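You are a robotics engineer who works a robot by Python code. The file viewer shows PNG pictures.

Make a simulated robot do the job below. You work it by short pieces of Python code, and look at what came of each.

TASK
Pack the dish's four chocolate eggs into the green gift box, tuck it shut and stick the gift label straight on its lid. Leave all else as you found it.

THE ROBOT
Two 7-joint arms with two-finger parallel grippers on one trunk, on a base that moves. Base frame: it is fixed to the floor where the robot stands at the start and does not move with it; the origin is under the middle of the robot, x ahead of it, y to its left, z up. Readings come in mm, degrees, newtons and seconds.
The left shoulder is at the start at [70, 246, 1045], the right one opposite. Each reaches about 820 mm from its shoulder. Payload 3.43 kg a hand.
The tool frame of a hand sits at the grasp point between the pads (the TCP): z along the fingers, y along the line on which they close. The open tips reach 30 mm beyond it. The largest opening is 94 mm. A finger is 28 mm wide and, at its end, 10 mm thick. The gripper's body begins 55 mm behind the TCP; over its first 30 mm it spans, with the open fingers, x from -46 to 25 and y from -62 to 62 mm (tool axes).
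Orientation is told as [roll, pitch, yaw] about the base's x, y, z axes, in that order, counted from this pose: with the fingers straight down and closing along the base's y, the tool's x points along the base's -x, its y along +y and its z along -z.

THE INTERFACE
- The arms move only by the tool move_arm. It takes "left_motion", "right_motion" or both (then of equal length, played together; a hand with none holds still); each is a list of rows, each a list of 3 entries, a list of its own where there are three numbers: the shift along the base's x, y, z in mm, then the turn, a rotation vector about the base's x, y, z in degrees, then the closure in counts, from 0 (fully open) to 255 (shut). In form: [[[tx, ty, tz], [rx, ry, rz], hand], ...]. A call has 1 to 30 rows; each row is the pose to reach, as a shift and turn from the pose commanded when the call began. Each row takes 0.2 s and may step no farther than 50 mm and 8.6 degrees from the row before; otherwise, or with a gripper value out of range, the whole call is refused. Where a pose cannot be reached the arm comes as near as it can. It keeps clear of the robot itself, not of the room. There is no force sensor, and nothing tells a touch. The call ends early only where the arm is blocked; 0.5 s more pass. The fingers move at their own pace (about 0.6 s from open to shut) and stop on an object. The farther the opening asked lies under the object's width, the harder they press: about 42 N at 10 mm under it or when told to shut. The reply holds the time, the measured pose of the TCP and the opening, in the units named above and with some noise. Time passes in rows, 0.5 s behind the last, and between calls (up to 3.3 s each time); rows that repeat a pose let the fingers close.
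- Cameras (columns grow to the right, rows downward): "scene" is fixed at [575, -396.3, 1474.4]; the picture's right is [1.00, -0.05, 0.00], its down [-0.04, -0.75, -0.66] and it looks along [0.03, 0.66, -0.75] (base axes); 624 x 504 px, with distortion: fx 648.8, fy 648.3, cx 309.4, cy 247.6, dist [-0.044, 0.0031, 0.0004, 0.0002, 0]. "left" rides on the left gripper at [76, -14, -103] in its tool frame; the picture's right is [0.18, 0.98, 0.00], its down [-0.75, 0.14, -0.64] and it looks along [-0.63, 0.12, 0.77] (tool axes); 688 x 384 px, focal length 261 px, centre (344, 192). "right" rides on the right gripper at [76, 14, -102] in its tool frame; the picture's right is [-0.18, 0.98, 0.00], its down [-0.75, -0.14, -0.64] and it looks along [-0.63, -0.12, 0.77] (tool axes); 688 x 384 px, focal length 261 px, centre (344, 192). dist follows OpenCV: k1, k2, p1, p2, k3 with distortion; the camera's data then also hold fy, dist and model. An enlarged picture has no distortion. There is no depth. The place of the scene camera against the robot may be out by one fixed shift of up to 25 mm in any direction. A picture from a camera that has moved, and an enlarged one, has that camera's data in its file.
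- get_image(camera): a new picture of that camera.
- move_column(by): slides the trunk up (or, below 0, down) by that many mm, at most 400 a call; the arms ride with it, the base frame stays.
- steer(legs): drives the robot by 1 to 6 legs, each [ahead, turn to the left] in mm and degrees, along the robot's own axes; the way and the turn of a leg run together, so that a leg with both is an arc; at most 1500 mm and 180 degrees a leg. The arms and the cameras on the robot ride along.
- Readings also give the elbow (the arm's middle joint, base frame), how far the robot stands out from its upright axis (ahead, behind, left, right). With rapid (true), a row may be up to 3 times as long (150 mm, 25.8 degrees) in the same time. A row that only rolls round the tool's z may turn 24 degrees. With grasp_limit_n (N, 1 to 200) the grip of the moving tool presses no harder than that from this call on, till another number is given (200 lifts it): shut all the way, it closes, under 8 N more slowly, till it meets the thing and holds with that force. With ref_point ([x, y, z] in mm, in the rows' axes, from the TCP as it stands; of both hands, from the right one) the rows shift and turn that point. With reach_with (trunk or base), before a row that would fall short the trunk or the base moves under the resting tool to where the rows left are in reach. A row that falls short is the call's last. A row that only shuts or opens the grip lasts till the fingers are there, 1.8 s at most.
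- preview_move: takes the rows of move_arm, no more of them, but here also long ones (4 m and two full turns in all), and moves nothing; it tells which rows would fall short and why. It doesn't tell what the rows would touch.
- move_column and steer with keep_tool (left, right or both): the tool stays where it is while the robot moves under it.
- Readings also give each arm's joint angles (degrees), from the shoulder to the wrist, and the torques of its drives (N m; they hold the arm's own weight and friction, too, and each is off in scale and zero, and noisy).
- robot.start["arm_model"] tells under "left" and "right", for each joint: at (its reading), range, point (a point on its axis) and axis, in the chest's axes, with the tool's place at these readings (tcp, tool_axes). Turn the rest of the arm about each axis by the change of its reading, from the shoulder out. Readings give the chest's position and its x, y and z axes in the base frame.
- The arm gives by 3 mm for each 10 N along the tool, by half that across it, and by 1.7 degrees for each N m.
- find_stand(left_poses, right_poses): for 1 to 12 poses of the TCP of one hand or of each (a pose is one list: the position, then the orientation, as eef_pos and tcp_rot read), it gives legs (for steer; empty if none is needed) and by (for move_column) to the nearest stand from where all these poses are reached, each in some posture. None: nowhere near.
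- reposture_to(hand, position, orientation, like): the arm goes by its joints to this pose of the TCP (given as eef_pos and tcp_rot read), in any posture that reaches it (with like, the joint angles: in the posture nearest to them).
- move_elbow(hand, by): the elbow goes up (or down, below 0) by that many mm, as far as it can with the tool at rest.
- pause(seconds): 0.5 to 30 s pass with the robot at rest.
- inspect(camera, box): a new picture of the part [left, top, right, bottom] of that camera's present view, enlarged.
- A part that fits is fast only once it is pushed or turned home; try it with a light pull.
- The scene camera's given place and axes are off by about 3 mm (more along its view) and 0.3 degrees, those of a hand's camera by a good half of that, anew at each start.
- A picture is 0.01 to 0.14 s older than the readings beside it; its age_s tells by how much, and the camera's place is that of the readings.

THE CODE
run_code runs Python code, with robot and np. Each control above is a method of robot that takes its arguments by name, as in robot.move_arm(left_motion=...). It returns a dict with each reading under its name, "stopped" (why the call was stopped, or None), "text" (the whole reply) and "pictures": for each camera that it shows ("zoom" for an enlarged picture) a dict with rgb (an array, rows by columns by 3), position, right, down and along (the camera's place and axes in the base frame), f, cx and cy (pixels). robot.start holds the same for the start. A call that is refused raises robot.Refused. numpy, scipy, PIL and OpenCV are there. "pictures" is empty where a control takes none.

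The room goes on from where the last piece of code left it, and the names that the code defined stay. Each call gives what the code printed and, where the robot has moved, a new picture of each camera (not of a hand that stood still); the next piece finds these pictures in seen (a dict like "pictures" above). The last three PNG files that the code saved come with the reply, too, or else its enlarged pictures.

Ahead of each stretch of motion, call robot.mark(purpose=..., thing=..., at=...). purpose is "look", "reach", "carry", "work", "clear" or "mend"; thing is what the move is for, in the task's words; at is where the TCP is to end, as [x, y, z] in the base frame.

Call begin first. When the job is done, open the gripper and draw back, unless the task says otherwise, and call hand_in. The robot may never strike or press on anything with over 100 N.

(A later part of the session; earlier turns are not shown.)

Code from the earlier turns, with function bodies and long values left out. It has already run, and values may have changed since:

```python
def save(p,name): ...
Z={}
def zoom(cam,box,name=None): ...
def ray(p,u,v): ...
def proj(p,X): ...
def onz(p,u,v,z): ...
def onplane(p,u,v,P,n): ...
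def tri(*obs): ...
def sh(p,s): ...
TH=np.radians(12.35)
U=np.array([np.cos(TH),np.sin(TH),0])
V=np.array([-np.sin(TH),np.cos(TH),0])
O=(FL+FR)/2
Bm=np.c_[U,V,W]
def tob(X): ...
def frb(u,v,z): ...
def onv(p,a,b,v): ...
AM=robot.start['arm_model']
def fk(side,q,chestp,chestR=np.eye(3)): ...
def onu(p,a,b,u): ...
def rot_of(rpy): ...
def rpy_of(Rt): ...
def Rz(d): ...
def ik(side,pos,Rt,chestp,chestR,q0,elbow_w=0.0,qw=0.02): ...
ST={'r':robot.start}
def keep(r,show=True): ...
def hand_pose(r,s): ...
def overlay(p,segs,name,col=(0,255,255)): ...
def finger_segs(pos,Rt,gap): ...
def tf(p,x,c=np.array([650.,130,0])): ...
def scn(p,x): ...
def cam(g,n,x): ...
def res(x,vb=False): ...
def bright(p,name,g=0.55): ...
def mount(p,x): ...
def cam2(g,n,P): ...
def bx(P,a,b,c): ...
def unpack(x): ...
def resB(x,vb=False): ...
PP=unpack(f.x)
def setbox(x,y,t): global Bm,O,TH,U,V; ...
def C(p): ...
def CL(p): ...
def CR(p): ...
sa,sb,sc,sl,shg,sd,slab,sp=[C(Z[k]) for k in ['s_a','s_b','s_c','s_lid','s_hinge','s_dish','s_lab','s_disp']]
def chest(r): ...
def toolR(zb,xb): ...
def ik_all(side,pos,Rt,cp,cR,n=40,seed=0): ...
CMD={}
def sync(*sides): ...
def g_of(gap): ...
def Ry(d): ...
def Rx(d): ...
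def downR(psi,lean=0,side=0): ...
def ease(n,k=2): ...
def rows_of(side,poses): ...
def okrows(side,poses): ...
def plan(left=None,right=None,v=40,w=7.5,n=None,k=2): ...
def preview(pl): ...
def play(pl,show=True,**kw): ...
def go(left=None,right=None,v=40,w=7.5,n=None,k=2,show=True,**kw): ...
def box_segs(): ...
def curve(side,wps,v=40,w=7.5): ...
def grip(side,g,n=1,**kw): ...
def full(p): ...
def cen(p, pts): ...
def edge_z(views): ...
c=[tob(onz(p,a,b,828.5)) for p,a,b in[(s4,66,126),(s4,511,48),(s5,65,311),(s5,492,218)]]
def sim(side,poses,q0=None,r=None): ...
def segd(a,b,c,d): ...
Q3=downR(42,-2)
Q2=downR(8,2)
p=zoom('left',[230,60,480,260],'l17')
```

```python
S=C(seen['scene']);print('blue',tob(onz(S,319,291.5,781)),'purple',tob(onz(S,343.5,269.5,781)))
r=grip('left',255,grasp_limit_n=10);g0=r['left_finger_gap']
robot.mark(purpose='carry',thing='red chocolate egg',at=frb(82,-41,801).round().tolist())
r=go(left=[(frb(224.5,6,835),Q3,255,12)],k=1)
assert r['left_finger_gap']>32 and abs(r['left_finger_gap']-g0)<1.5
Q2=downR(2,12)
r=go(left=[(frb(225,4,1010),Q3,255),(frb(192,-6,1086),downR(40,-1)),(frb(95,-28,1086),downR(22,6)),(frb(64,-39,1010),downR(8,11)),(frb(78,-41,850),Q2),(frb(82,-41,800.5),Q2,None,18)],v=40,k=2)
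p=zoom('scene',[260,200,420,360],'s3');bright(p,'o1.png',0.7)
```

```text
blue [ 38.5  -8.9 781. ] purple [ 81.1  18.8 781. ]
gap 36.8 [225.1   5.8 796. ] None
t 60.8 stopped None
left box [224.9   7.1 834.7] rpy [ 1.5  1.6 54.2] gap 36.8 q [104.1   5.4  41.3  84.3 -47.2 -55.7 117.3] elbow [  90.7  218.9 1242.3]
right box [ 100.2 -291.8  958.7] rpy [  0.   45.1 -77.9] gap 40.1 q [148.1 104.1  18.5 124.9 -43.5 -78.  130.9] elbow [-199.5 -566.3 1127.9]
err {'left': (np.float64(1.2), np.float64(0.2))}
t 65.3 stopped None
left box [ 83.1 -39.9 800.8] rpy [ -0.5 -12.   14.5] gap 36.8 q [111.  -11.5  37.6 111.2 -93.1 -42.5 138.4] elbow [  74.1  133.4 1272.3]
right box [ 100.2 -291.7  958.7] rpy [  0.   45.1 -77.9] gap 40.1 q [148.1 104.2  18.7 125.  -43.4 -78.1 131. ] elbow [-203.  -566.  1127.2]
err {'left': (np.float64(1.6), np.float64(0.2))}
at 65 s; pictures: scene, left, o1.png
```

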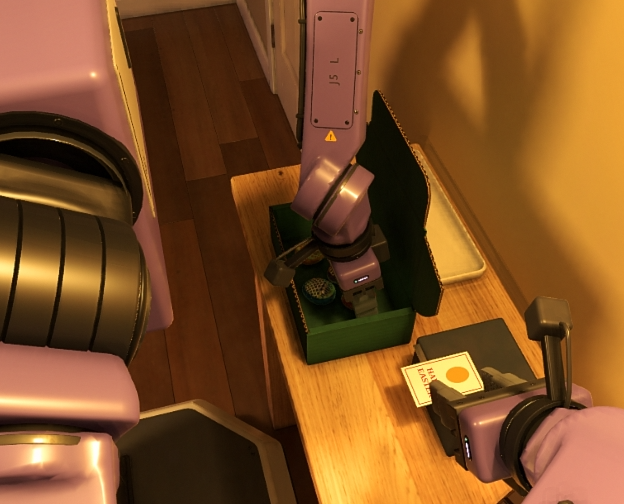

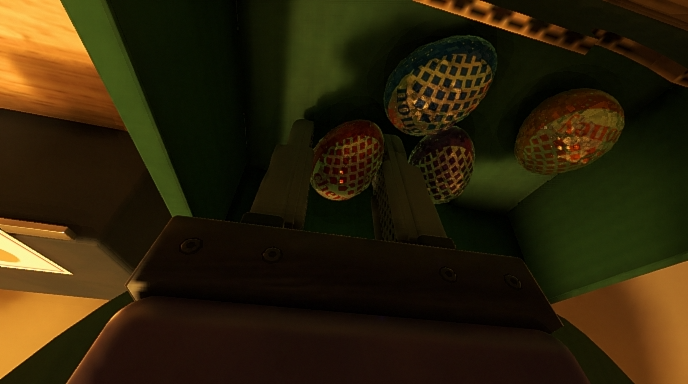

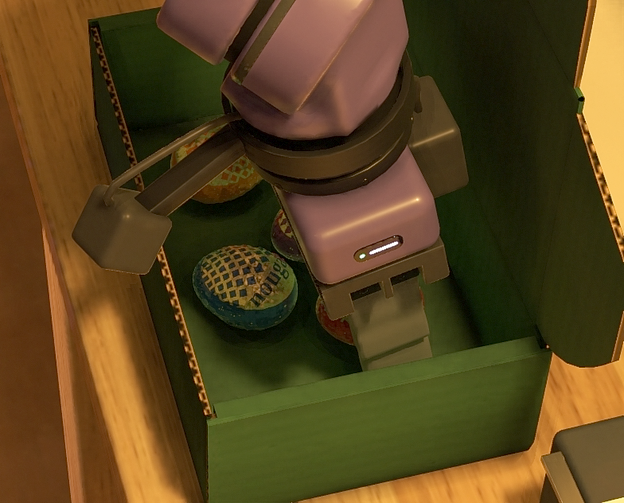

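```python
LAB0=[frb(a,b,833.4) for a,b in[(86.4,-175.9),(167.1,-175.6),(166.9,-226.1),(86.4,-226.4)]]
O_old,Bm_old=O.copy(),Bm.copy()
cw=[frb(*x) for x in c]
Onew=(cw[0]+cw[2])/2
setbox(Onew[0],Onew[1],12.27-0.9)
print([tob(x) for x in cw],[tob(x) for x in LAB0])
cp,cR=chest(ST['r']);print('chest',tob(cp))
S=C(seen['scene'])
print('chest front',[tob(onz(S,170,328,z)) for z in (900,1000,1050,1100)])
r8=CR(Z['r8']);print('column foot',tob(onz(full(r8),255,110,300)),tob(onz(full(r8),250,185,300)))
def rollv(Q,d): return Bm@Ry(-d)@Bm.T@Q
KR=[('tuck0',(131,-108,995),toolR((0,1,0),(0,0,1))),('tuck65',(100,-108,975),rollv(toolR((0,1,0),(0,0,1)),65)),('tuck130',(104,-108,938),rollv(toolR((0,1,0),(0,0,1)),130)),
('dust0',(133,-153,908),toolR((0,1,0),(0,0,1))),('dust45',(95,-137,908),toolR((1,1,0),(0,0,1))),('dust90',(78,-98,908),toolR((1,0,0),(0,0,1))),
('labelL',(70,-209,833),toolR((1,0,0),(0,1,0))),('placeL',(20,0,848),toolR((.9,0,-.42),(0,1,0)))]
for ub,zb in [(-270,1194),(-400,1194),(-400,1090)]:
    cp2=cp+cR[:,0]*(ub+270);cp2[2]=zb;print(ub,zb)
    q=np.array(ST['r']['right_joint angles'])
    for nm,pos,Q in KR:
        q,e=ik('right',frb(*pos),Q,cp2,cR,q,qw=0.05);P=tob(fk('right',q,cp2,cR)[2]);print('  ',nm,q.round(0),round(e,1),P[3].round(0))
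```

```text
[array([  0.4, 110.7, 828.5]), array([135.5, 109.8, 828.5]), array([  -0.4, -110.7,  828.5]), array([ 136.3, -110.2,  828.5])] [array([  90.4, -182.2,  833.4]), array([ 171.1, -180.7,  833.4]), array([ 171.7, -231.2,  833.4]), array([  91.2, -232.7,  833.4])]
chest [-263.7  -49.5 1193.7]
chest front [array([-148.9, -112.5,  900. ]), array([-140.3, -185.5, 1000. ]), array([-136., -222., 1050.]), array([-131.7, -258.5, 1100. ])]
column foot [-231.5   67.6  300. ] [-270.2 -176.4  300. ]
-270 1194
   tuck0 [168. 145. -12. 124. -48. -66. 120.] 31.0 [-208. -456.  953.]
   tuck65 [168. 145. -14. 122. -46. -69.  54.] 8.3 [-208. -455.  952.]
   tuck130 [168. 145. -17. 117. -44. -69. -18.] 10.7 [-209. -454.  951.]
   dust0 [168. 145. -12. 109. -37. -76. 109.] 19.4 [-208. -456.  952.]
   dust45 [143. 145. -18. 129. -32. -14.  54.] 0.3 [-310. -455.  984.]
   dust90 [ 168.  145.  -65.  126. -110.   79.   68.] 19.4 [-227. -439.  944.]
   labelL [ 156.  137.  -51.  117. -118.   75.    2.] 0.1 [-264. -475.  979.]
   placeL [168. 145. -74. 129. -87.  76. -29.] 81.5 [-231. -438.  944.]
-400 1194
   tuck0 [168. 145. -10. 121. -52. -51. 115.] 125.9 [-338. -459.  953.]
   tuck65 [168. 145. -11. 120. -50. -55.  49.] 101.6 [-338. -458.  953.]
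   tuck130 [168. 145. -14. 116. -49. -54. -21.] 104.4 [-338. -457.  952.]
   dust0 [168. 145. -10. 110. -45. -59. 106.] 115.0 [-338. -459.  953.]
   dust45 [168. 145. -24. 115. -54. -12.  85.] 18.1 [-340. -453.  950.]
   dust90 [168. 145. -45. 124. -87.  50.  76.] 70.3 [-348. -446.  946.]
   labelL [ 168.  145.  -42.  109. -100.   55.    4.] 9.6 [-347. -447.  946.]
   placeL [168. 145. -55. 127. -66.  55. -29.] 119.3 [-352. -444.  945.]
-400 1090
   tuck0 [ 92.  52.  72.  97.  30. -55.  82.] 0.2 [-116. -505. 1089.]
   tuck65 [ 79.  57.  85. 103.  17. -50.  20.] 0.1 [-138. -522. 1052.]
   tuck130 [ 63.  55.  99.  99.   7. -52. -41.] 0.1 [-144. -514. 1007.]
   dust0 [ 79.  54.  76.  88.  28. -65.  79.] 0.2 [-125. -509. 1044.]
   dust45 [ 95.  60.  50. 127. 126. -46. -27.] 0.4 [-151. -534. 1084.]
   dust90 [  33.   33.  104.  126.  162. -100.  -69.] 0.2 [-171. -427.  876.]
   labelL [  47.   55.   81.  126.  160. -100. -131.] 0.1 [-180. -515.  957.]
   placeL [  12.    7.  111.  115.  162. -105. -170.] 20.1 [-248. -301.  808.]
at 65 s; pictures: none, as the robot has not moved
```

```python
UH,ZH,VC=134.0,829.5,98.5   # hinge u, hinge z, side crease |v|
def flap_pose(sg,beta,s=76,w=52,pitch=28,phi=90,follow=1.0):
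    # sg=-1 right, +1 left; beta fold angle; TCP at (s,w) in the flap; fingers point at the crease, pitched toward the hinge
    b=np.radians(beta);a=np.radians(pitch)
    ew=np.array([-np.sin(b),sg*np.cos(b),0]);es=np.array([0,0,1.])
    P=np.array([0,sg*VC,0])+ew*w+es*s
    z=-np.cos(a)*ew-np.sin(a)*es;x=-np.sin(a)*ew+np.cos(a)*es
    M=Ry(phi-90);M2=Ry((phi-90)*follow)
    return frb(*(np.array([UH,0,ZH])+M@P)),toolR(M2@z,M2@x)
def dense(side,start,keys,step=12):
    old=CMD[side];CMD[side]=start
    T,f=curve(side,keys,40,7.5);CMD[side]=old
    return [f(a) for a in np.linspace(0,1,int(T*1.5)+2)[1:]]
def simq(side,poses,q,cp,cR,every=4):
    lo,hi=np.array(AM[side]['range']).T;worst=0;marg=999;jump=0
    for i,(p,Q,g) in enumerate(poses):
        q2,e=ik(side,p,Q,cp,cR,q,qw=0.05);jump=max(jump,np.abs(q2-q).max());q=q2;worst=max(worst,e);marg=min(marg,(q-lo).min(),(hi-q).min())
        if every and (i%every==0 or i==len(poses)-1): print('    ',tob(p).round(0),q.round(0),round(e,1),tob(fk(side,q,cp,cR)[2][3]).round(0))
    return q,round(worst,1),round(marg),round(jump)
qR=np.array(ST['r']['right_joint angles'])
for back in (0,110):
    cp2=cp-cR[:,0]*back;st=(CMD['right'][0]-cR[:,0]*back,CMD['right'][1])
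    keys=[flap_pose(-1,0,s=110,w=115),flap_pose(-1,0)]+[flap_pose(-1,b) for b in range(15,136,15)]
    print('back',back);print(simq('right',dense('right',st,keys),qR,cp2,cR)[1:])
```

```text
back 0
     [ 118. -273.  955.] [142.  89.  17. 123. -32. -60. 115.] 0.1 [-153. -583. 1187.]
     [ 134. -171.  918.] [103.  65.  41. 118.  -1. -35.  77.] 0.0 [ -43. -546. 1204.]
     [ 122. -149.  906.] [ 94.  68.  46. 126.  -2. -12.  68.] 0.0 [ -56. -553. 1183.]
     [ 106. -142.  906.] [ 66.  75.  69. 137. -21.  18.  70.] 0.1 [ -94. -565. 1142.]
     [  93. -130.  906.] [ 56.  66.  71. 142. -42.  54.  73.] 5.9 [ -72. -546. 1105.]
     [  85. -115.  906.] [ 49.  50.  73. 142. -56.  96.  62.] 0.3 [ -34. -496. 1052.]
     [ 82. -97. 906.] [ 42.  33.  79. 134. -76. 134.  45.] 0.0 [ -16. -422.  998.]
     [ 85. -80. 906.] [  21.   17.   97.  122. -109.  156.   18.] 0.0 [ -81. -350.  929.]
     [ 94. -65. 906.] [   6.   -1.  113.  107. -131.  157.   12.] 0.0 [-150. -260.  907.]
     [ 97. -62. 906.] [   4.   -6.  116.  103. -135.  157.   12.] 0.0 [-159. -237.  910.]
(np.float64(7.7), 2, 18)
back 110
     [  32. -291.  958.] [135.  83.  24. 118. -27. -60. 112.] 0.1 [-241. -581. 1208.]
     [ 128. -234.  945.] [105.  59.  46.  96.   5. -56.  89.] 0.0 [-127. -530. 1216.]
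     [ 134. -150.  906.] [ 93.  48.  53.  92.  10. -44.  80.] 0.0 [ -83. -491. 1186.]
     [ 116. -147.  906.] [ 90.  58.  56. 110.   7. -13.  71.] 0.0 [-119. -525. 1177.]
     [ 100. -138.  906.] [ 70.  63.  74. 123.  -9.  20.  69.] 0.0 [-149. -538. 1132.]
     [  89. -124.  906.] [ 62.  56.  79. 129. -26.  57.  71.] 0.0 [-134. -517. 1100.]
     [  83. -107.  906.] [ 59.  42.  80. 127. -39.  94.  66.] 0.0 [ -97. -463. 1067.]
     [ 83. -89. 906.] [ 61.  25.  79. 117. -49. 128.  60.] 0.0 [ -61. -389. 1055.]
     [ 89. -72. 906.] [ 69.  10.  75. 102. -52. 157.  55.] 0.0 [ -31. -312. 1082.]
     [ 97. -62. 906.] [ 78.  -2.  68.  88. -34. 162.  66.] 0.0 [ -20. -254. 1123.]
(np.float64(0.1), 2, 21)
at 65 s; pictures: none, as the robot has not moved
```

```python
robot.mark(purpose='clear',thing='red chocolate egg',at=frb(110,0,1085).round().tolist())
r=grip('left',g_of(45))
b=tob(CMD['left'][0])
r=go(left=[(frb(b[0]-5,b[1],860),CMD['left'][1],None,28),(frb(66,-25,1010),downR(0,7)),(frb(110,0,1085),downR(0,2))],v=45,k=1)
robot.mark(purpose='reach',thing='gift box flaps',at=frb(110,0,1085).round().tolist())
r=keep(robot.steer(legs=[[-110,0]],keep_tool='both'))
print(r['text'])
```

```text
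gap 45.1 [ 85.  -46.6 800.6] None
t 68.2 stopped None
left box [ 110.3    2.  1084.7] rpy [-0.1 -1.8 11.5] gap 45.1 q [138.9  24.2  59.3 119.2 -31.9 -77.9  96.3] elbow [  -9.3  298.  1389.4]
right box [ 105.9 -297.8  958.6] rpy [  0.   45.2 -78. ] gap 40.1 q [148.  104.2  18.9 125.  -43.4 -78.2 131.2] elbow [-191.2 -577.3 1122.2]
err {'left': (np.float64(2.1), np.float64(0.3))}
t 69.4 stopped None
left box [ 112.9    1.1 1083.1] rpy [ 0.  -1.8 11.5] gap 45.1 q [137.5  23.1  58.4 115.2 -31.7 -78.8  93.9] elbow [ -21.3  290.7 1388. ]
right box [ 108.3 -299.1  958. ] rpy [ -0.1  45.1 -78.1] gap 40.1 q [157.5  92.5   5.9 121.1 -36.9 -68.7 122.9] elbow [-182.1 -582.8 1172. ]
time_s: 69.4
left_eef_pos: [685.4, 159.1, 1083.1]
left_tcp_rot: [0.0, -1.8, 11.5]
left_finger_gap: 45.1
left_joint angles: [137.5, 23.1, 58.4, 115.2, -31.7, -78.8, 93.9]
left_joint torques: [11.53, 1.79, 6.05, -4.54, 0.04, 0.07, 0.11]
left_elbow: [496.8, 416.6, 1388.0]
right_eef_pos: [740.1, -136.1, 958.0]
right_tcp_rot: [-0.1, 45.1, -78.1]
right_finger_gap: 40.1
right_joint angles: [157.5, 92.5, 5.9, 121.1, -36.9, -68.7, 122.9]
right_joint torques: [7.34, -8.7, 8.8, 1.4, 0.52, 0.32, -0.01]
right_elbow: [511.3, -471.5, 1172.0]
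trunk travel left (down, up): [-773.0, 67.0]
robot x, y, heading: [303.9, 28.6, 12.3]
stands out: [444.0, 272.0, 407.0, 603.0]
chest position: [308.9, 30.0, 1194.3]
chest axes: [[0.9768, 0.2141, -0.0011], [-0.2141, 0.9768, 0.0003], [0.0011, 0.0, 1.0]]
cut short: leg 1
at 69 s; pictures: scene, left
```

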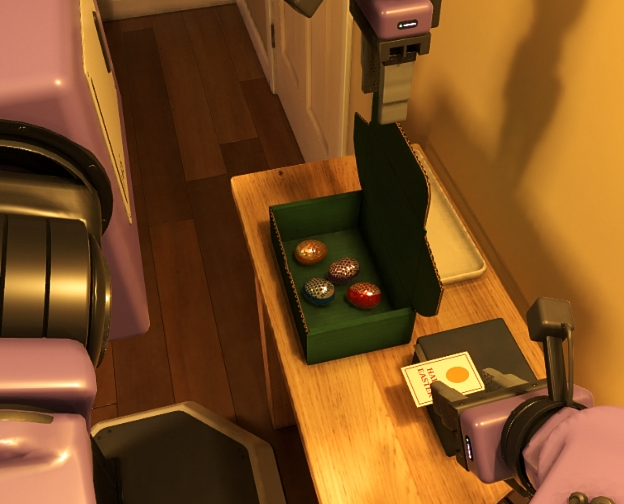

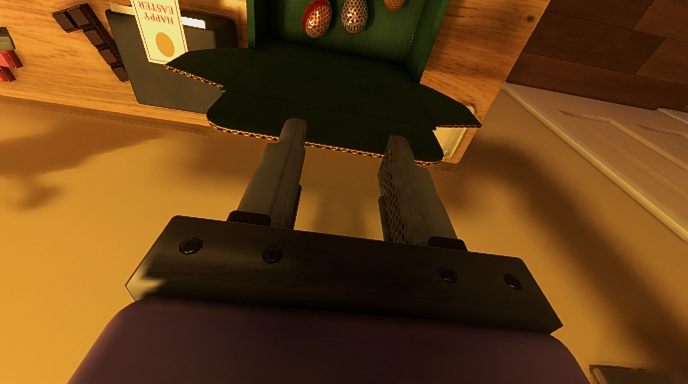

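```python
r=keep(robot.steer(legs=[[-92,0]],keep_tool='left'))
print(r['text'])
```

```text
t 72.0 stopped None
left box [ 110.5    0.  1084.4] rpy [ 0.  -1.8 11.4] gap 45.1 q [129.8  17.8  56.5  95.3 -29.7 -83.8  83.5] elbow [ -83.6  264.6 1362.2]
right box [  14.  -300.3  958.9] rpy [  0.   45.3 -78.3] gap 40.1 q [157.5  92.5   5.9 121.1 -37.  -68.6 122.8] elbow [-276.6 -585.5 1172.5]
time_s: 72.0
left_eef_pos: [683.3, 157.6, 1084.4]
left_tcp_rot: [0.0, -1.8, 11.4]
left_finger_gap: 45.1
left_joint angles: [129.8, 17.8, 56.5, 95.3, -29.7, -83.8, 83.5]
left_joint torques: [14.12, 1.37, 6.35, -4.86, 0.08, 0.01, 0.12]
left_elbow: [440.8, 378.7, 1362.2]
right_eef_pos: [647.9, -155.9, 958.9]
right_tcp_rot: [0.0, 45.3, -78.3]
right_finger_gap: 40.1
right_joint angles: [157.5, 92.5, 5.9, 121.1, -37.0, -68.6, 122.8]
right_joint torques: [7.65, -9.53, 8.36, 1.07, 0.71, 0.29, 0.01]
right_elbow: [419.2, -492.8, 1172.5]
trunk travel left (down, up): [-774.0, 66.0]
robot x, y, heading: [214.1, 11.3, 12.4]
stands out: [538.0, 272.0, 384.0, 603.0]
chest position: [216.8, 11.6, 1193.5]
chest axes: [[0.9772, 0.2125, -0.0008], [-0.2125, 0.9772, 0.0002], [0.0009, 0.0, 1.0]]
at 72 s; pictures: scene, right
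```

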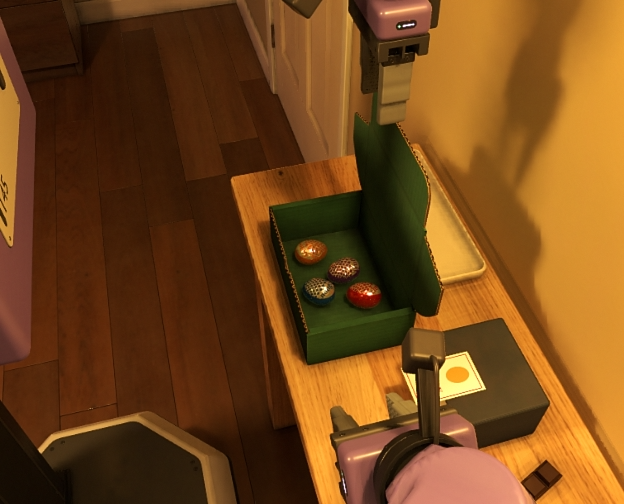

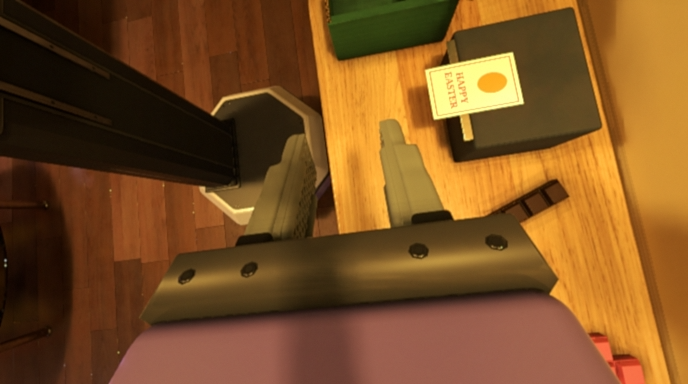

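```python
p=zoom('left',[150,20,330,150],'l20');bright(p,'o1.png',0.5)
p=zoom('left',[350,30,510,170],'l21');bright(p,'o2.png',0.5)
p=zoom('scene',[385,195,475,325],'s20');bright(p,'o3.png',0.6)
```

```text
at 72 s; pictures: o1.png, o2.png, o3.png
```

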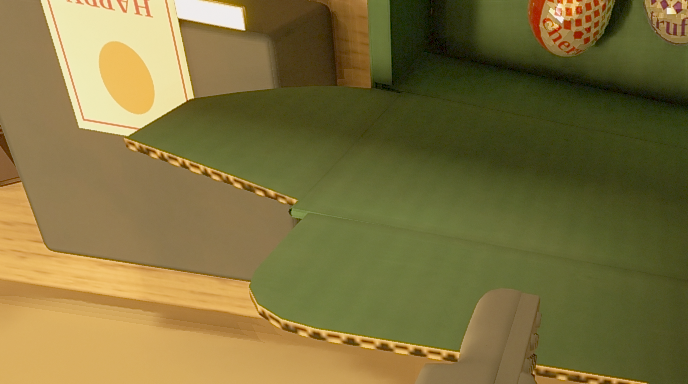

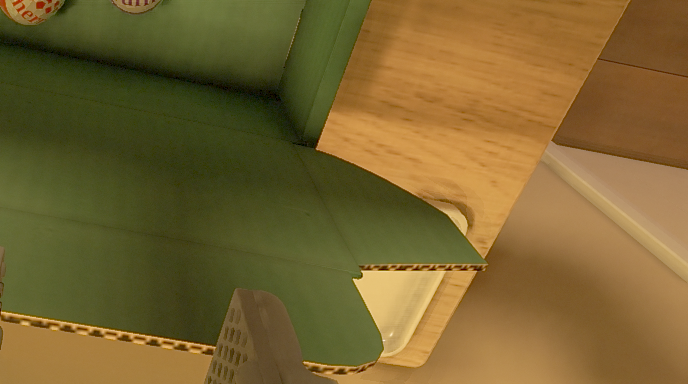

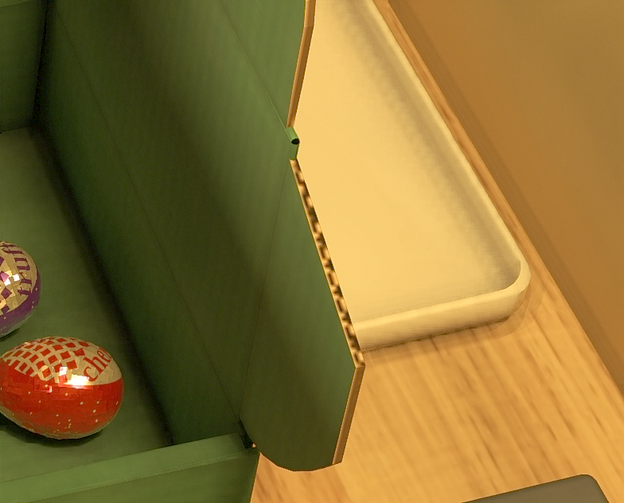

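```python
p=zoom('scene',[335,95,445,205],'s21');bright(p,'o1.png',0.6)
p=zoom('right',[315,0,535,125],'r20');bright(p,'o2.png',0.8)
p=zoom('scene',[260,190,430,370],'s22');bright(p,'o3.png',0.7)
```

```text
at 72 s; pictures: o1.png, o2.png, o3.png
```

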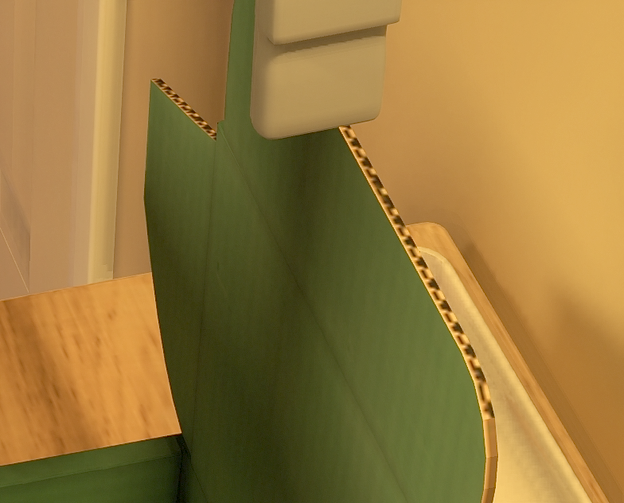

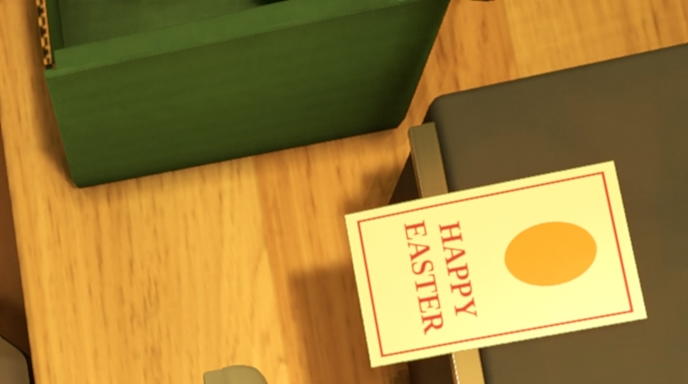

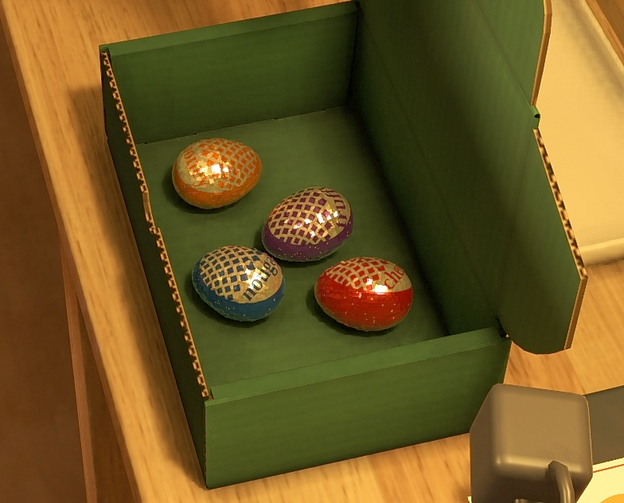

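```python
l20,l21,r20=CL(Z['l20']),CL(Z['l21']),CR(Z['r20']);s20,s21,s22=C(Z['s20']),C(Z['s21']),C(Z['s22'])
for nm,o1,o2 in [('dustR top outer',(l20,123,140),(s20,356,365)),('dustR top root',(l20,297,201),(s20,290,161)),('dustR outer low',(l20,193,98),(s20,333,465)),
 ('tuck crease R',(l20,302,212),(s20,286,128)),('hinge R',(l20,399,93),(s20,240,421)),
 ('dustL top outer',(l21,486,264),(s21,151,81)),('dustL top root',(l21,359,265),(s21,215,140)),('tuck crease L',(l21,353,277),(s21,222,122)),('dustL outer low',(l21,447,214),(s21,145,200)),
 ('FRt',(r20,46,78),(s22,206,406)),('FRb',(r20,78,188),(s22,209,489)),
 ('lab1',(r20,345,215),(slab,148,180)),('lab2',(r20,613,160),(slab,463,102)),('lab3',(r20,648,318),(slab,554,283)),('lab4',(r20,372,367),(slab,227,368)),('lab2 l',(l20,79,127),(slab,554,283))]:
    X,e=tri(o1,o2);print(nm,tob(X),e)
print('r20 rim',tob(onz(r20,46,78,828.5)),'bottom',tob(onz(r20,78,188,761)),tob(onz(r20,400,128,761)))
print('r20 label',[tob(onz(r20,a,b,833.4)) for a,b in[(345,215),(613,160),(648,318),(372,367)]])
print('scene rim',[tob(onz(s22,a,b,828.5)) for a,b in[(100,45),(357,1),(206,406),(510,341)]])
print('left rim',[tob(onz(p,a,b,828.5)) for p,a,b in[(l20,368,0),(l20,372,86),(l20,389,0),(l20,391,85),(l21,373,0),(l21,317,147),(l21,353,0),(l21,303,141)]])
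print('tuck top',[onu(l20,a,b,130) for a,b in[(250,285),(300,327),(450,349)]],[onu(s21,a,b,130) for a,b in[(340,127),(455,350),(484,418)]])
```

```text
dustR top outer [ 133.3 -158.8  934.3] [1.1 1.1]
dustR top root [ 133.6 -101.3  954.4] [1. 1.]
dustR outer low [ 133.6 -158.6  887.6] [0.7 0.7]
tuck crease R [132.8 -96.8 963.4] [0.8 0.8]
hinge R [ 133.8 -101.4  833.7] [1.2 1.2]
dustL top outer [132.1 147.5 937.7] [0.8 0.8]
dustL top root [132.5  91.7 957.9] [0.7 0.7]
tuck crease L [132.4  86.9 967.8] [0.8 0.8]
dustL outer low [133.1 149.7 891.3] [0.6 0.6]
FRt [   1.1 -105.2  817.9] [1.2 1.2]
FRb [   2.1 -106.5  751.5] [1.5 1.5]
lab1 [  93.  -180.1  825.8] [1.9 1.9]
lab2 [ 164.6 -190.1  847.4] [1.6 1.6]
lab3 [ 162.6 -241.   852.8] [0.9 0.9]
lab4 [  85.1 -243.9  856.9] [1.1 1.1]
lab2 l [ 171.2 -232.7  837. ] [1. 1.]
r20 rim [   1.7 -115.   828.5] bottom [   2.6 -114.3  761. ] [ 136.5 -115.8  761. ]
r20 label [array([  91.5, -186.1,  833.4]), array([ 172. , -184.5,  833.4]), array([ 173. , -235.3,  833.4]), array([  92.2, -236.5,  833.4])]
scene rim [array([  1.1, 110.9, 828.5]), array([134.9, 109.3, 828.5]), array([  -0. , -110.8,  828.5]), array([ 135.6, -111. ,  828.5])]
left rim [array([ 105.3, -113.7,  828.5]), array([ 135.9, -113.8,  828.5]), array([ 103.8, -105.7,  828.5]), array([ 134.1, -106. ,  828.5]), array([ 73.6, 107.1, 828.5]), array([136. , 106.7, 828.5]), array([ 75.2,  98.7, 828.5]), array([134.6,  99.1, 828.5])]
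tuck top [array([ 130. ,  -91.2, 1014.8]), array([ 130. ,  -75.2, 1029.2]), array([ 130. ,  -42.7, 1028.1])] [array([ 130. ,    3. , 1028.5]), array([ 130. ,  -75.2, 1025.1]), array([ 130. ,  -94.2, 1021.6])]
at 72 s; pictures: none, as the robot has not moved
```

```python
dlt=1.0*U-3.7*V
PP['sc']=PP['sc'].copy();PP['sc'][:3]+=dlt
LAB0=[x+dlt for x in LAB0]
setbox(O[0]+dlt[0],O[1]+dlt[1],np.degrees(TH))
s20,s21,s22,slab=C(Z['s20']),C(Z['s21']),C(Z['s22']),C(Z['s_lab'])
for nm,o1,o2 in [('dustR top outer',(l20,123,140),(s20,356,365)),('dustR top root',(l20,297,201),(s20,290,161)),('dustR outer low',(l20,193,98),(s20,333,465)),
 ('tuck crease R',(l20,302,212),(s20,286,128)),('hinge R',(l20,399,93),(s20,240,421)),
 ('dustL top outer',(l21,486,264),(s21,151,81)),('dustL top root',(l21,359,265),(s21,215,140)),('tuck crease L',(l21,353,277),(s21,222,122)),('dustL outer low',(l21,447,214),(s21,145,200)),
 ('lab2 l',(l20,79,127),(slab,554,283))]:
    X,e=tri(o1,o2);print(nm,tob(X),e)
print('scene only',[onu(s20,a,b,132) for a,b in[(356,365),(290,161),(286,128),(240,421)]],[onu(s21,a,b,132) for a,b in[(151,81),(215,140),(222,122)]])
print('left only',[onu(l20,a,b,132) for a,b in[(123,140),(297,201),(302,212),(399,93)]],[onu(l21,a,b,132) for a,b in[(486,264),(359,265),(353,277),(295,144)]])
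print('left at z',tob(onz(l20,399,93,830)),tob(onz(l21,295,144,830)),tob(onz(l20,297,201,955)),tob(onz(l21,359,265,955)),tob(onz(l20,123,140,934)),tob(onz(l21,486,264,934)))
sync()
UH,ZH,VC=133.8,830,97.0
pl=plan(right=[flap_pose(-1,0,s=112,w=125)+(g_of(24),)],left=[(frb(168,0,1070),downR(0,0))]);preview(pl)
cp,cR=chest(ST['r']);print(simq('right',pl['right'],np.array(ST['r']['right_joint angles']),cp,cR,1)[1:])
```

```text
dustR top outer [ 134.1 -157.   931.4] [0.6 0.6]
dustR top root [134.5 -98.8 951.3] [0.5 0.5]
dustR outer low [ 134.3 -156.6  884.3] [0.1 0.1]
tuck crease R [133.7 -94.4 960.3] [0.4 0.4]
hinge R [134.6 -98.8 829.7] [0.6 0.6]
dustL top outer [134.4 155.6 931.2] [0.2 0.2]
dustL top root [134.4  98.  952.6] [0.2 0.2]
tuck crease L [134.4  93.2 962.5] [0.4 0.4]
dustL outer low [135.  157.  884.9] [0. 0.]
lab2 l [ 172.1 -231.2  833.7] [0.5 0.5]
scene only [array([ 132. , -159.3,  934.7]), array([ 132. , -102.6,  955.7]), array([132. , -96.9, 963.1]), array([ 132. , -102.5,  835.2])] [array([132. , 149.4, 936. ]), array([132. ,  92.1, 957.4]), array([132. ,  87.8, 966.7])]
left only [array([ 132. , -153.3,  938. ]), array([132. , -96.3, 958.3]), array([132. , -92.7, 964.8]), array([132. , -96.1, 840.6])] [array([132. , 151.4, 937.6]), array([132. ,  95.3, 958.4]), array([132. ,  90.5, 968.4]), array([132. ,  95.6, 841.1])]
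left at z [135.1 -98.8 830. ] [135.2  99.  830. ] [133.4 -97.5 955. ] [133.5  96.9 955. ] [ 133.6 -155.6  934. ] [133.5 153.8 934. ]
6 rows: every row is in reach
     [  23. -290.  957.] [146.  82.  13. 119. -28. -60. 112.] 0.1 [-249. -578. 1214.]
     [  43. -278.  955.] [133.  75.  22. 115. -18. -55. 103.] 0.1 [-216. -568. 1233.]
     [  73. -259.  950.] [121.  67.  32. 108.  -6. -53.  94.] 0.0 [-178. -552. 1236.]
     [ 104. -241.  946.] [111.  61.  40. 101.   4. -54.  88.] 0.0 [-146. -536. 1227.]
     [ 124. -228.  943.] [105.  58.  44.  95.  10. -56.  85.] 0.0 [-127. -523. 1218.]
     [ 134. -222.  942.] [103.  56.  46.  92.  12. -57.  84.] 0.0 [-118. -517. 1213.]
(np.float64(0.1), 24, 13)
at 72 s; pictures: scene
```

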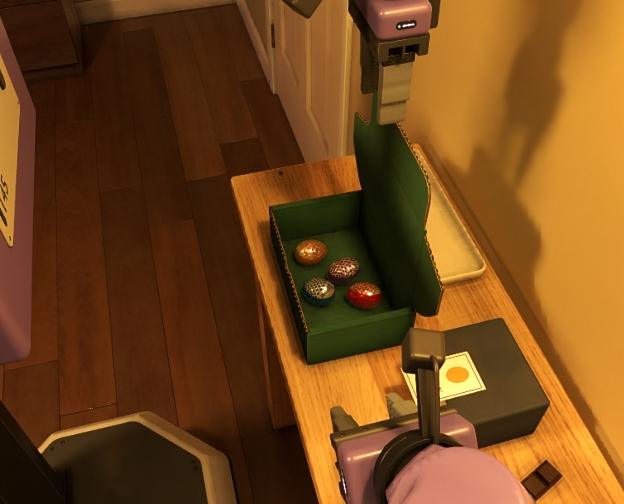

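```python
UH,ZH,VC,LL,TT=135.7,829.5,98.7,131.3,59.
robot.mark(purpose='reach',thing='gift box flaps',at=flap_pose(-1,0,s=84)[0].round().tolist())
r=go(right=[flap_pose(-1,0,s=120,w=125)+(g_of(24),),flap_pose(-1,0,s=102,w=86)+(None,22),flap_pose(-1,0,s=84)+(None,15)],left=[(frb(150,0,1082),downR(0,1)),(frb(164,0,1060),downR(0,0)),(frb(162,0,1034),downR(0,0))],k=1)
p=zoom('right',[200,20,500,260],'r21');bright(p,'o1.png',0.7)
```

```text
t 74.7 stopped None
left box [ 162.5   -0.7 1034.7] rpy [ 0.1 -0.1 11.4] gap 45.1 q [119.8  11.7  54.4  80.7 -30.4 -83.2  76.3] elbow [ -54.9  239.2 1320.1]
right box [ 135.7 -151.6  913.8] rpy [ -0.1  62.  -78.3] gap 24.3 q [ 96.8  45.9  48.9  91.2  15.  -47.3  78.3] elbow [ -81.4 -480.7 1200.2]
err {'left': (np.float64(1.1), np.float64(0.1)), 'right': (np.float64(0.9), np.float64(0.4))}
at 75 s; pictures: scene, right, left, o1.png
```

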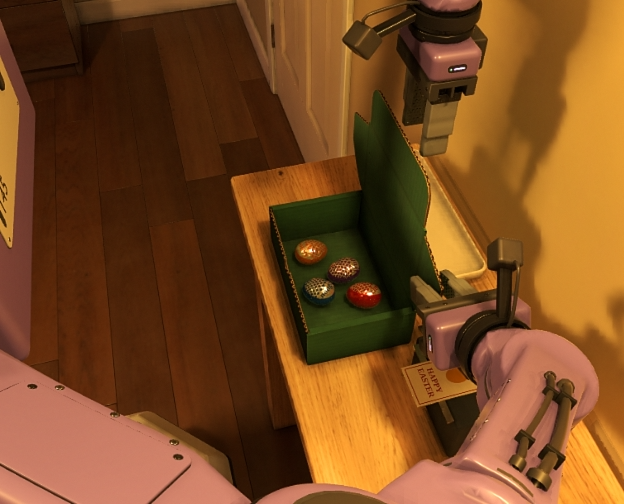

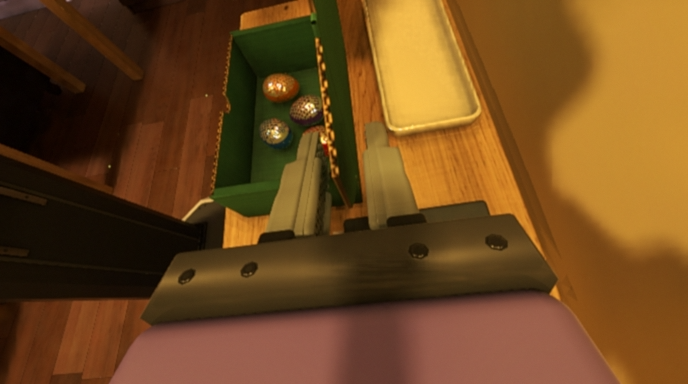

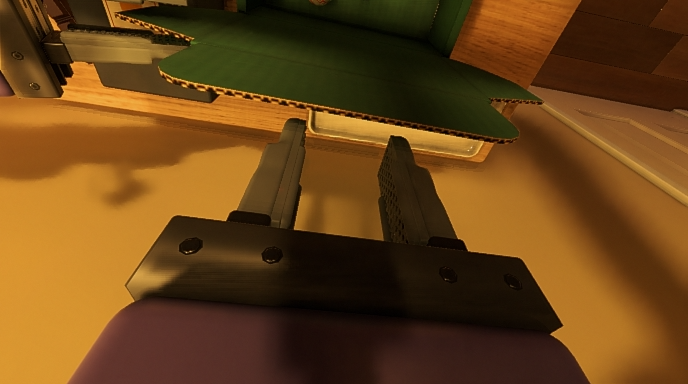

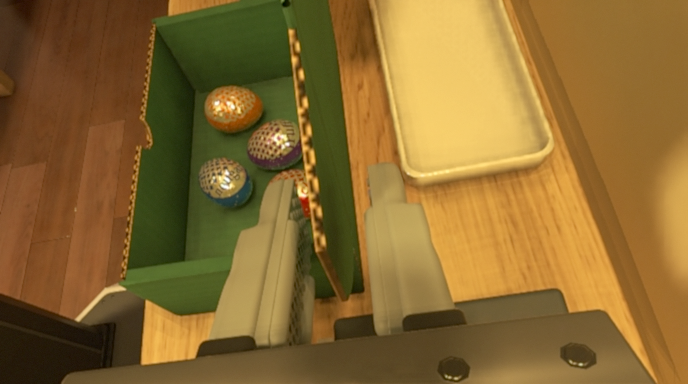

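```python
r21=CR(Z['r21']);print('flap edge',onv(r21,320,248,-156.8),onv(r21,294,32,-98.7),onv(r21,343,297,-156.8))
r=grip('right',255,grasp_limit_n=12)
def tuck_pt(al,t,off=0,phi=90):
    # point on the tuck: t from the crease, off toward its outer side
    ph=np.radians(phi);a=np.radians(phi-al)
    Cc=np.array([UH-LL*np.cos(ph),ZH+LL*np.sin(ph)])
    return Cc+t*np.array([-np.cos(a),np.sin(a)])+off*np.array([np.sin(a),np.cos(a)])
Q=downR(0,0);wps=[]
for al,t in [(0,44),(25,46),(50,50),(70,56),(90,62)]:
    u_,z_=tuck_pt(al,t,1.5);wps.append((frb(u_+13,0,z_+29),Q,None,12))
for al,t in [(105,40),(120,42),(133,43)]:
    u_,z_=tuck_pt(al,t,1.5);wps.append((frb(u_-13,0,z_+29),Q,None,9))
print([tob(w[0]) for w in wps])
robot.mark(purpose='work',thing='gift box tuck flap',at=wps[-1][0].round().tolist())
r=go(left=wps,k=1)
p=zoom('scene',[320,90,480,330],'s23');bright(p,'o1.png',0.7)
```

```text
flap edge [ 133.3 -156.8  928.8] [133.8 -98.7 948.4] [ 133.5 -156.8  886.7]
gap 6.5 [ 135.9 -151.4  913.8] None
[array([ 150.2,    0. , 1033.8]), array([ 130.6,   -0. , 1032.1]), array([ 111.4,    0. , 1023.1]), array([  96.6,    0. , 1010.4]), array([ 86.7,  -0. , 991.3]), array([ 83.7,   0. , 980.9]), array([ 85.6,   0. , 970.1]), array([ 90.2,  -0. , 961.6])]
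time_s: 79.3
left_eef_pos: [664.5, 148.7, 988.9]
left_tcp_rot: [1.9, -2.4, 11.5]
left_finger_gap: 44.3
left_joint angles: [123.8, 13.7, 50.9, 100.7, -41.9, -70.5, 86.7]
left_joint torques: [11.28, 0.23, 5.12, -2.58, 0.31, 0.3, 0.1]
left_elbow: [465.6, 364.0, 1339.1]
right_eef_pos: [738.7, 11.5, 914.9]
right_tcp_rot: [2.3, 62.1, -76.0]
right_finger_gap: 6.5
right_joint angles: [96.4, 46.1, 49.2, 91.2, 14.9, -47.0, 77.1]
right_joint torques: [14.02, -1.56, 6.93, -1.35, 0.33, 0.29, 0.09]
right_elbow: [590.6, -355.6, 1200.1]
left joints allow a turn about the tool's z of: [300.0, -120.0]
trunk travel left (down, up): [-774.0, 66.0]
robot x, y, heading: [214.2, 11.3, 12.4]
stands out: [565.0, 272.0, 362.0, 518.0]
chest position: [216.1, 11.3, 1193.0]
chest axes: [[0.9771, 0.2127, 0.0004], [-0.2127, 0.9771, -0.0004], [-0.0005, 0.0004, 1.0]]
stopped in row 13 (left hand): the arm was blocked; the commanded pose is now the measured one
t 79.3 stopped stopped in row 13 (left hand): the arm was blocked; the commanded pose is now the measured one
left box [ 89.3  -1.3 988.9] rpy [ 1.9 -2.4 11.5] gap 44.3 q [123.8  13.7  50.9 100.7 -41.9 -70.5  86.7] elbow [ -63.2  249.  1339.1]
right box [ 135.  -150.4  914.9] rpy [  2.3  62.1 -76. ] gap 6.5 q [ 96.4  46.1  49.2  91.2  14.9 -47.   77.1] elbow [ -82.5 -481.1 1200.1]
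Traceback (most recent call last):
  File "code54", line 15, in <module>
    r=go(left=wps,k=1)
  File "code22", line 52, in go
    def go(left=None,right=None,v=40,w=7.5,n=None,k=2,show=True,**kw): return play(plan(left,right,v,w,n,k),show,**kw)
                                                                              ~~~~^^^^^^^^^^^^^^^^^^^^^^^^^^^^^^^^^^^^
  File "code22", line 50, in play
    print(r['text']);keep(r);raise RuntimeError('stopped '+str(errs))
                             ^^^^^^^^^^^^^^^^^^^^^^^^^^^^^^^^^^^^^^^^
RuntimeError: stopped {'left': (np.float64(27.4), np.float64(3.1))}
at 80 s; pictures: scene, right, left
```

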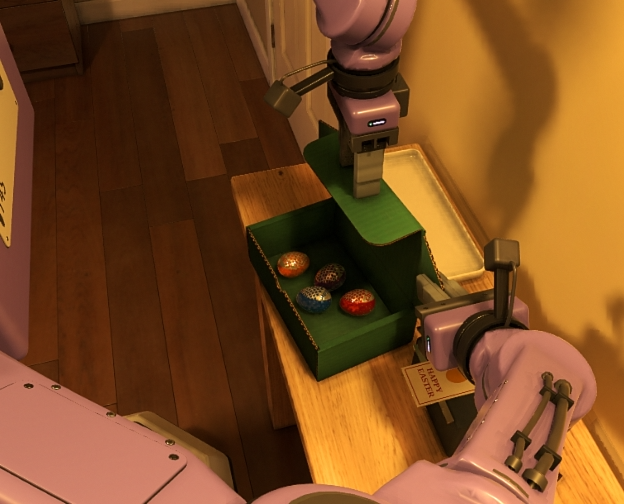

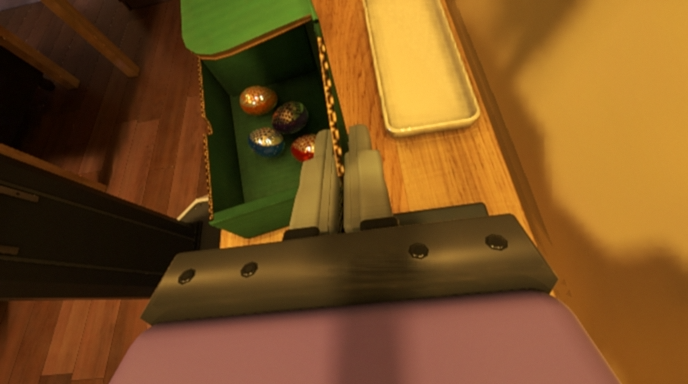

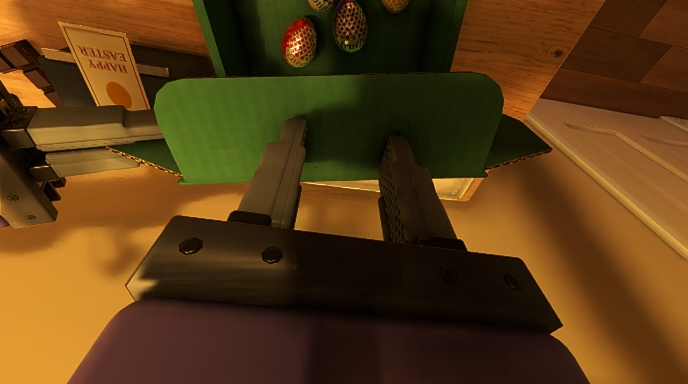

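```python
sync()
p=zoom('scene',[225,110,455,390],'s23');bright(p,'o1.png',0.7)
p=zoom('right',[160,0,400,250],'r22');bright(p,'o2.png',0.7)
p=zoom('left',[90,40,570,220],'l22');bright(p,'o3.png',0.7)
r=robot.get_image(camera='left');print(r['text'])
```

```text
taken
at 80 s; pictures: o1.png, o2.png, o3.png
```

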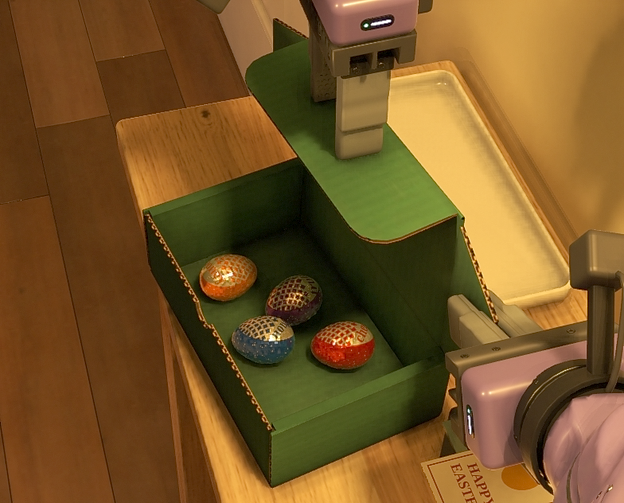

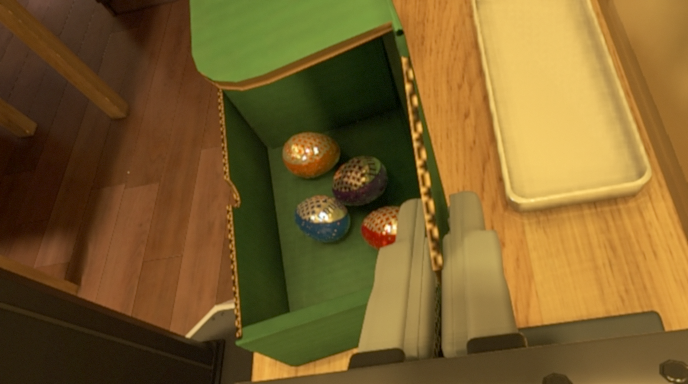

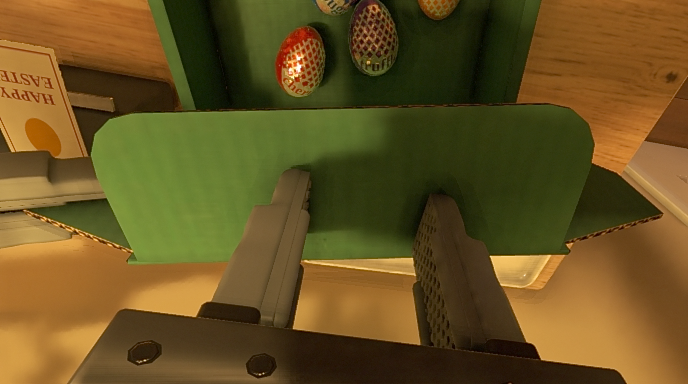

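```python
s23,r22,l22=C(Z['s23']),CR(Z['r22']),CL(Z['l22'])
c=[tob(onz(s23,a,b,828.5)) for a,b in[(143,211),(302,158),(272,433),(447,362)]];print('rim',c)
print('bottom',tob(onz(s23,272,487,761)),tob(onz(s23,440,415,761)))
print('yaw',np.degrees(np.arctan2(-(c[0]-c[2])[0],(c[0]-c[2])[1])))
print('table front',tob(onz(s23,116,125,761)),tob(onz(s23,225,503,761)),tob(onz(r22,253,360,761)))
print('left cam rim',[tob(onz(l22,a,b,828.5)) for a,b in[(148,0),(181,108),(543,0),(517,102)]])
for nm,o1,o2 in [('crease R',(l22,131,260),(s23,462,218)),('crease R r',(r22,400,32),(s23,462,218)),('dustR outer',(l22,24,211),(r22,436,266)),('dustR root',(l22,131,250),(r22,407,58)),('dustL outer',(l22,662,213),(s23,275,19)),('tuck corner R',(l22,108,120),(s23,372,241))]:
    X,e=tri(o1,o2);print(nm,tob(X),e)
print('crease L at z',tob(onz(l22,568,251,962)),'tuck tip',[tob(onz(l22,a,b,962)) for a,b in[(135,112),(545,103)]])
```

```text
rim [array([-37.9,  78.8, 828.5]), array([ 94. , 104.1, 828.5]), array([   6.6, -135.1,  828.5]), array([ 135.2, -110.2,  828.5])]
bottom [   6.9 -135.7  761. ] [ 138.8 -109.1  761. ]
yaw 11.75130992211235
table front [-35.4 253.2 761. ] [ -27.2 -139.6  761. ] [ -27.7 -127.8  761. ]
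left cam rim [array([  57.2, -127. ,  828.5]), array([ 114.1, -116.9,  828.5]), array([ 16.4,  90.8, 828.5]), array([ 70.2, 101.3, 828.5])]
crease R [132.9 -97.8 958.7] [0. 0.]
crease R r [133.1 -97.3 957.3] [0.6 0.6]
dustR outer [ 134.6 -157.1  932.2] [0.2 0.2]
dustR root [ 133.4 -100.9  951.6] [0.1 0.1]
dustL outer [ 84.  153.8 928.3] [0.5 0.5]
tuck corner R [ 75.7 -96.4 951.1] [2. 2.]
crease L at z [ 92.3  90.  962. ] tuck tip [array([ 64.1, -80.8, 962. ]), array([ 37.5,  48.9, 962. ])]
at 80 s; pictures: none, as the robot has not moved
```

```python
O_1,TH_1=O.copy(),np.degrees(TH)
X=frb(-15.6,-28.2,0);setbox(X[0],X[1],TH_1+11.0)
print(tob(CMD['left'][0]),tob(CMD['right'][0]))
robot.mark(purpose='mend',thing='gift box tuck flap',at=frb(85,0,1015).round().tolist())
r=go(left=[(frb(103,4,1004),downR(-5,1),None,10),(frb(88,0,1018),downR(0,0),None,10)],k=1)
p=zoom('scene',[225,110,455,390],'s24');bright(p,'o1.png',0.7)
p=zoom('right',[160,0,400,250],'r23');bright(p,'o2.png',0.7)
```

```text
[108.1   6.4 988.9] [ 124.5 -148.7  914.9]
t 81.4 stopped None
left box [  89.3    0.2 1017. ] rpy [-0.6  0.5 22.4] gap 44.7 q [127.7  14.5  52.1 102.5 -34.8 -71.3  95.7] elbow [  -4.5  287.6 1355.1]
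right box [ 124.1 -148.8  915. ] rpy [  2.1  62.1 -76. ] gap 6.5 q [ 96.4  46.   49.2  91.1  14.9 -47.2  77.1] elbow [-150.9 -431.8 1194.9]
err {'left': (np.float64(1.6), np.float64(0.8))}
at 81 s; pictures: scene, left, o1.png, o2.png
```

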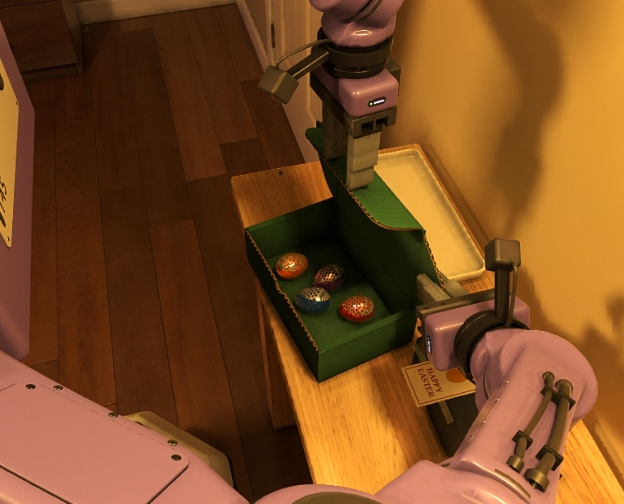

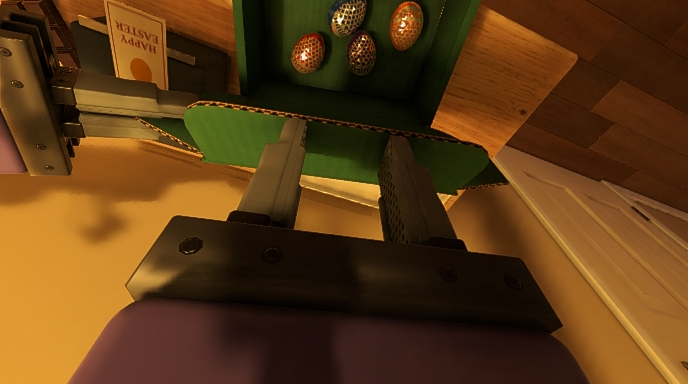

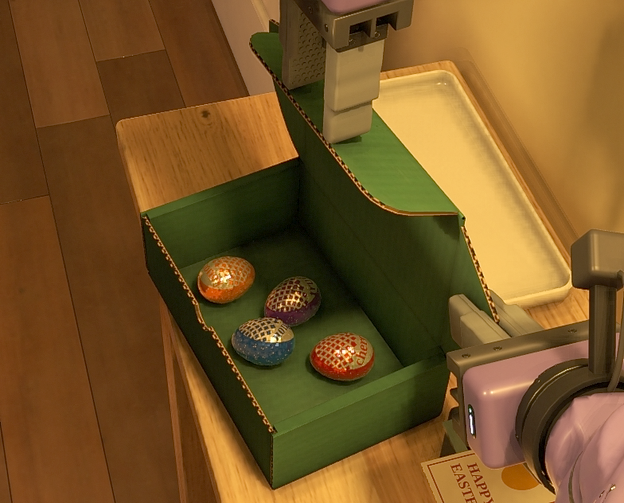

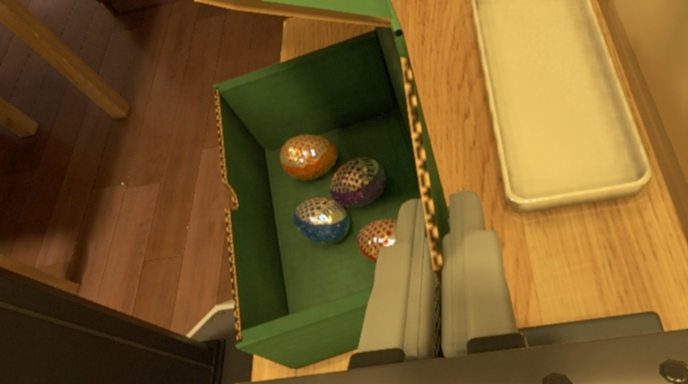

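```python
s24=C(Z['s24']);r23=CR(Z['r23'])
print('crease',tob(tri((r23,400,32),(s24,463,218))[0]),'tuck edge',onv(s24,385,211,-94),onv(r23,205,2,-94))
print('rim',[tob(onz(s24,a,b,828.5)) for a,b in[(141,214),(273,436),(447,362)]])
UH=134.5
Q=downR(0,0);wps=[(frb(85,-42,1010),Q,None,18)]
for al,t in [(95,39),(115,42),(135,44),(150,46)]:
    u_,z_=tuck_pt(al,t,1.5);wps.append((frb(u_-13,-45,z_+29),Q,None,9))
print([tob(w[0]) for w in wps])
robot.mark(purpose='work',thing='gift box tuck flap',at=wps[-1][0].round().tolist())
r=go(left=wps,k=1)
p=zoom('scene',[225,110,455,390],'s25');bright(p,'o1.png',0.7)
p=zoom('right',[160,0,400,250],'r24');bright(p,'o2.png',0.7)
```

```text
crease [134.3 -95.4 956.4] tuck edge [ 78.8 -94.  986.7] [ 91.7 -94.  976.6]
rim [array([ -3.9, 107.1, 828.5]), array([   1. , -111.5,  828.5]), array([ 132.4, -109.3,  828.5])]
[array([  85.,  -42., 1010.]), array([ 82.5, -45. , 987.9]), array([ 82.8, -45. , 973.4]), array([ 89.3, -45. , 959.7]), array([ 97.2, -45. , 950.7])]
t 84.0 stopped None
left box [ 97.5 -47.3 948.9] rpy [-0.9  0.5 22.2] gap 44.7 q [117.2   4.4  50.6  91.9 -39.7 -65.3  95.2] elbow [  17.   232.3 1307.5]
right box [ 124.9 -149.2  915.1] rpy [  2.1  62.  -76.5] gap 6.5 q [ 96.3  46.   49.2  91.1  14.9 -46.7  77.1] elbow [-152.9 -431.9 1199.5]
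err {'left': (np.float64(2.9), np.float64(1.0))}
at 84 s; pictures: scene, left, o1.png, o2.png
```

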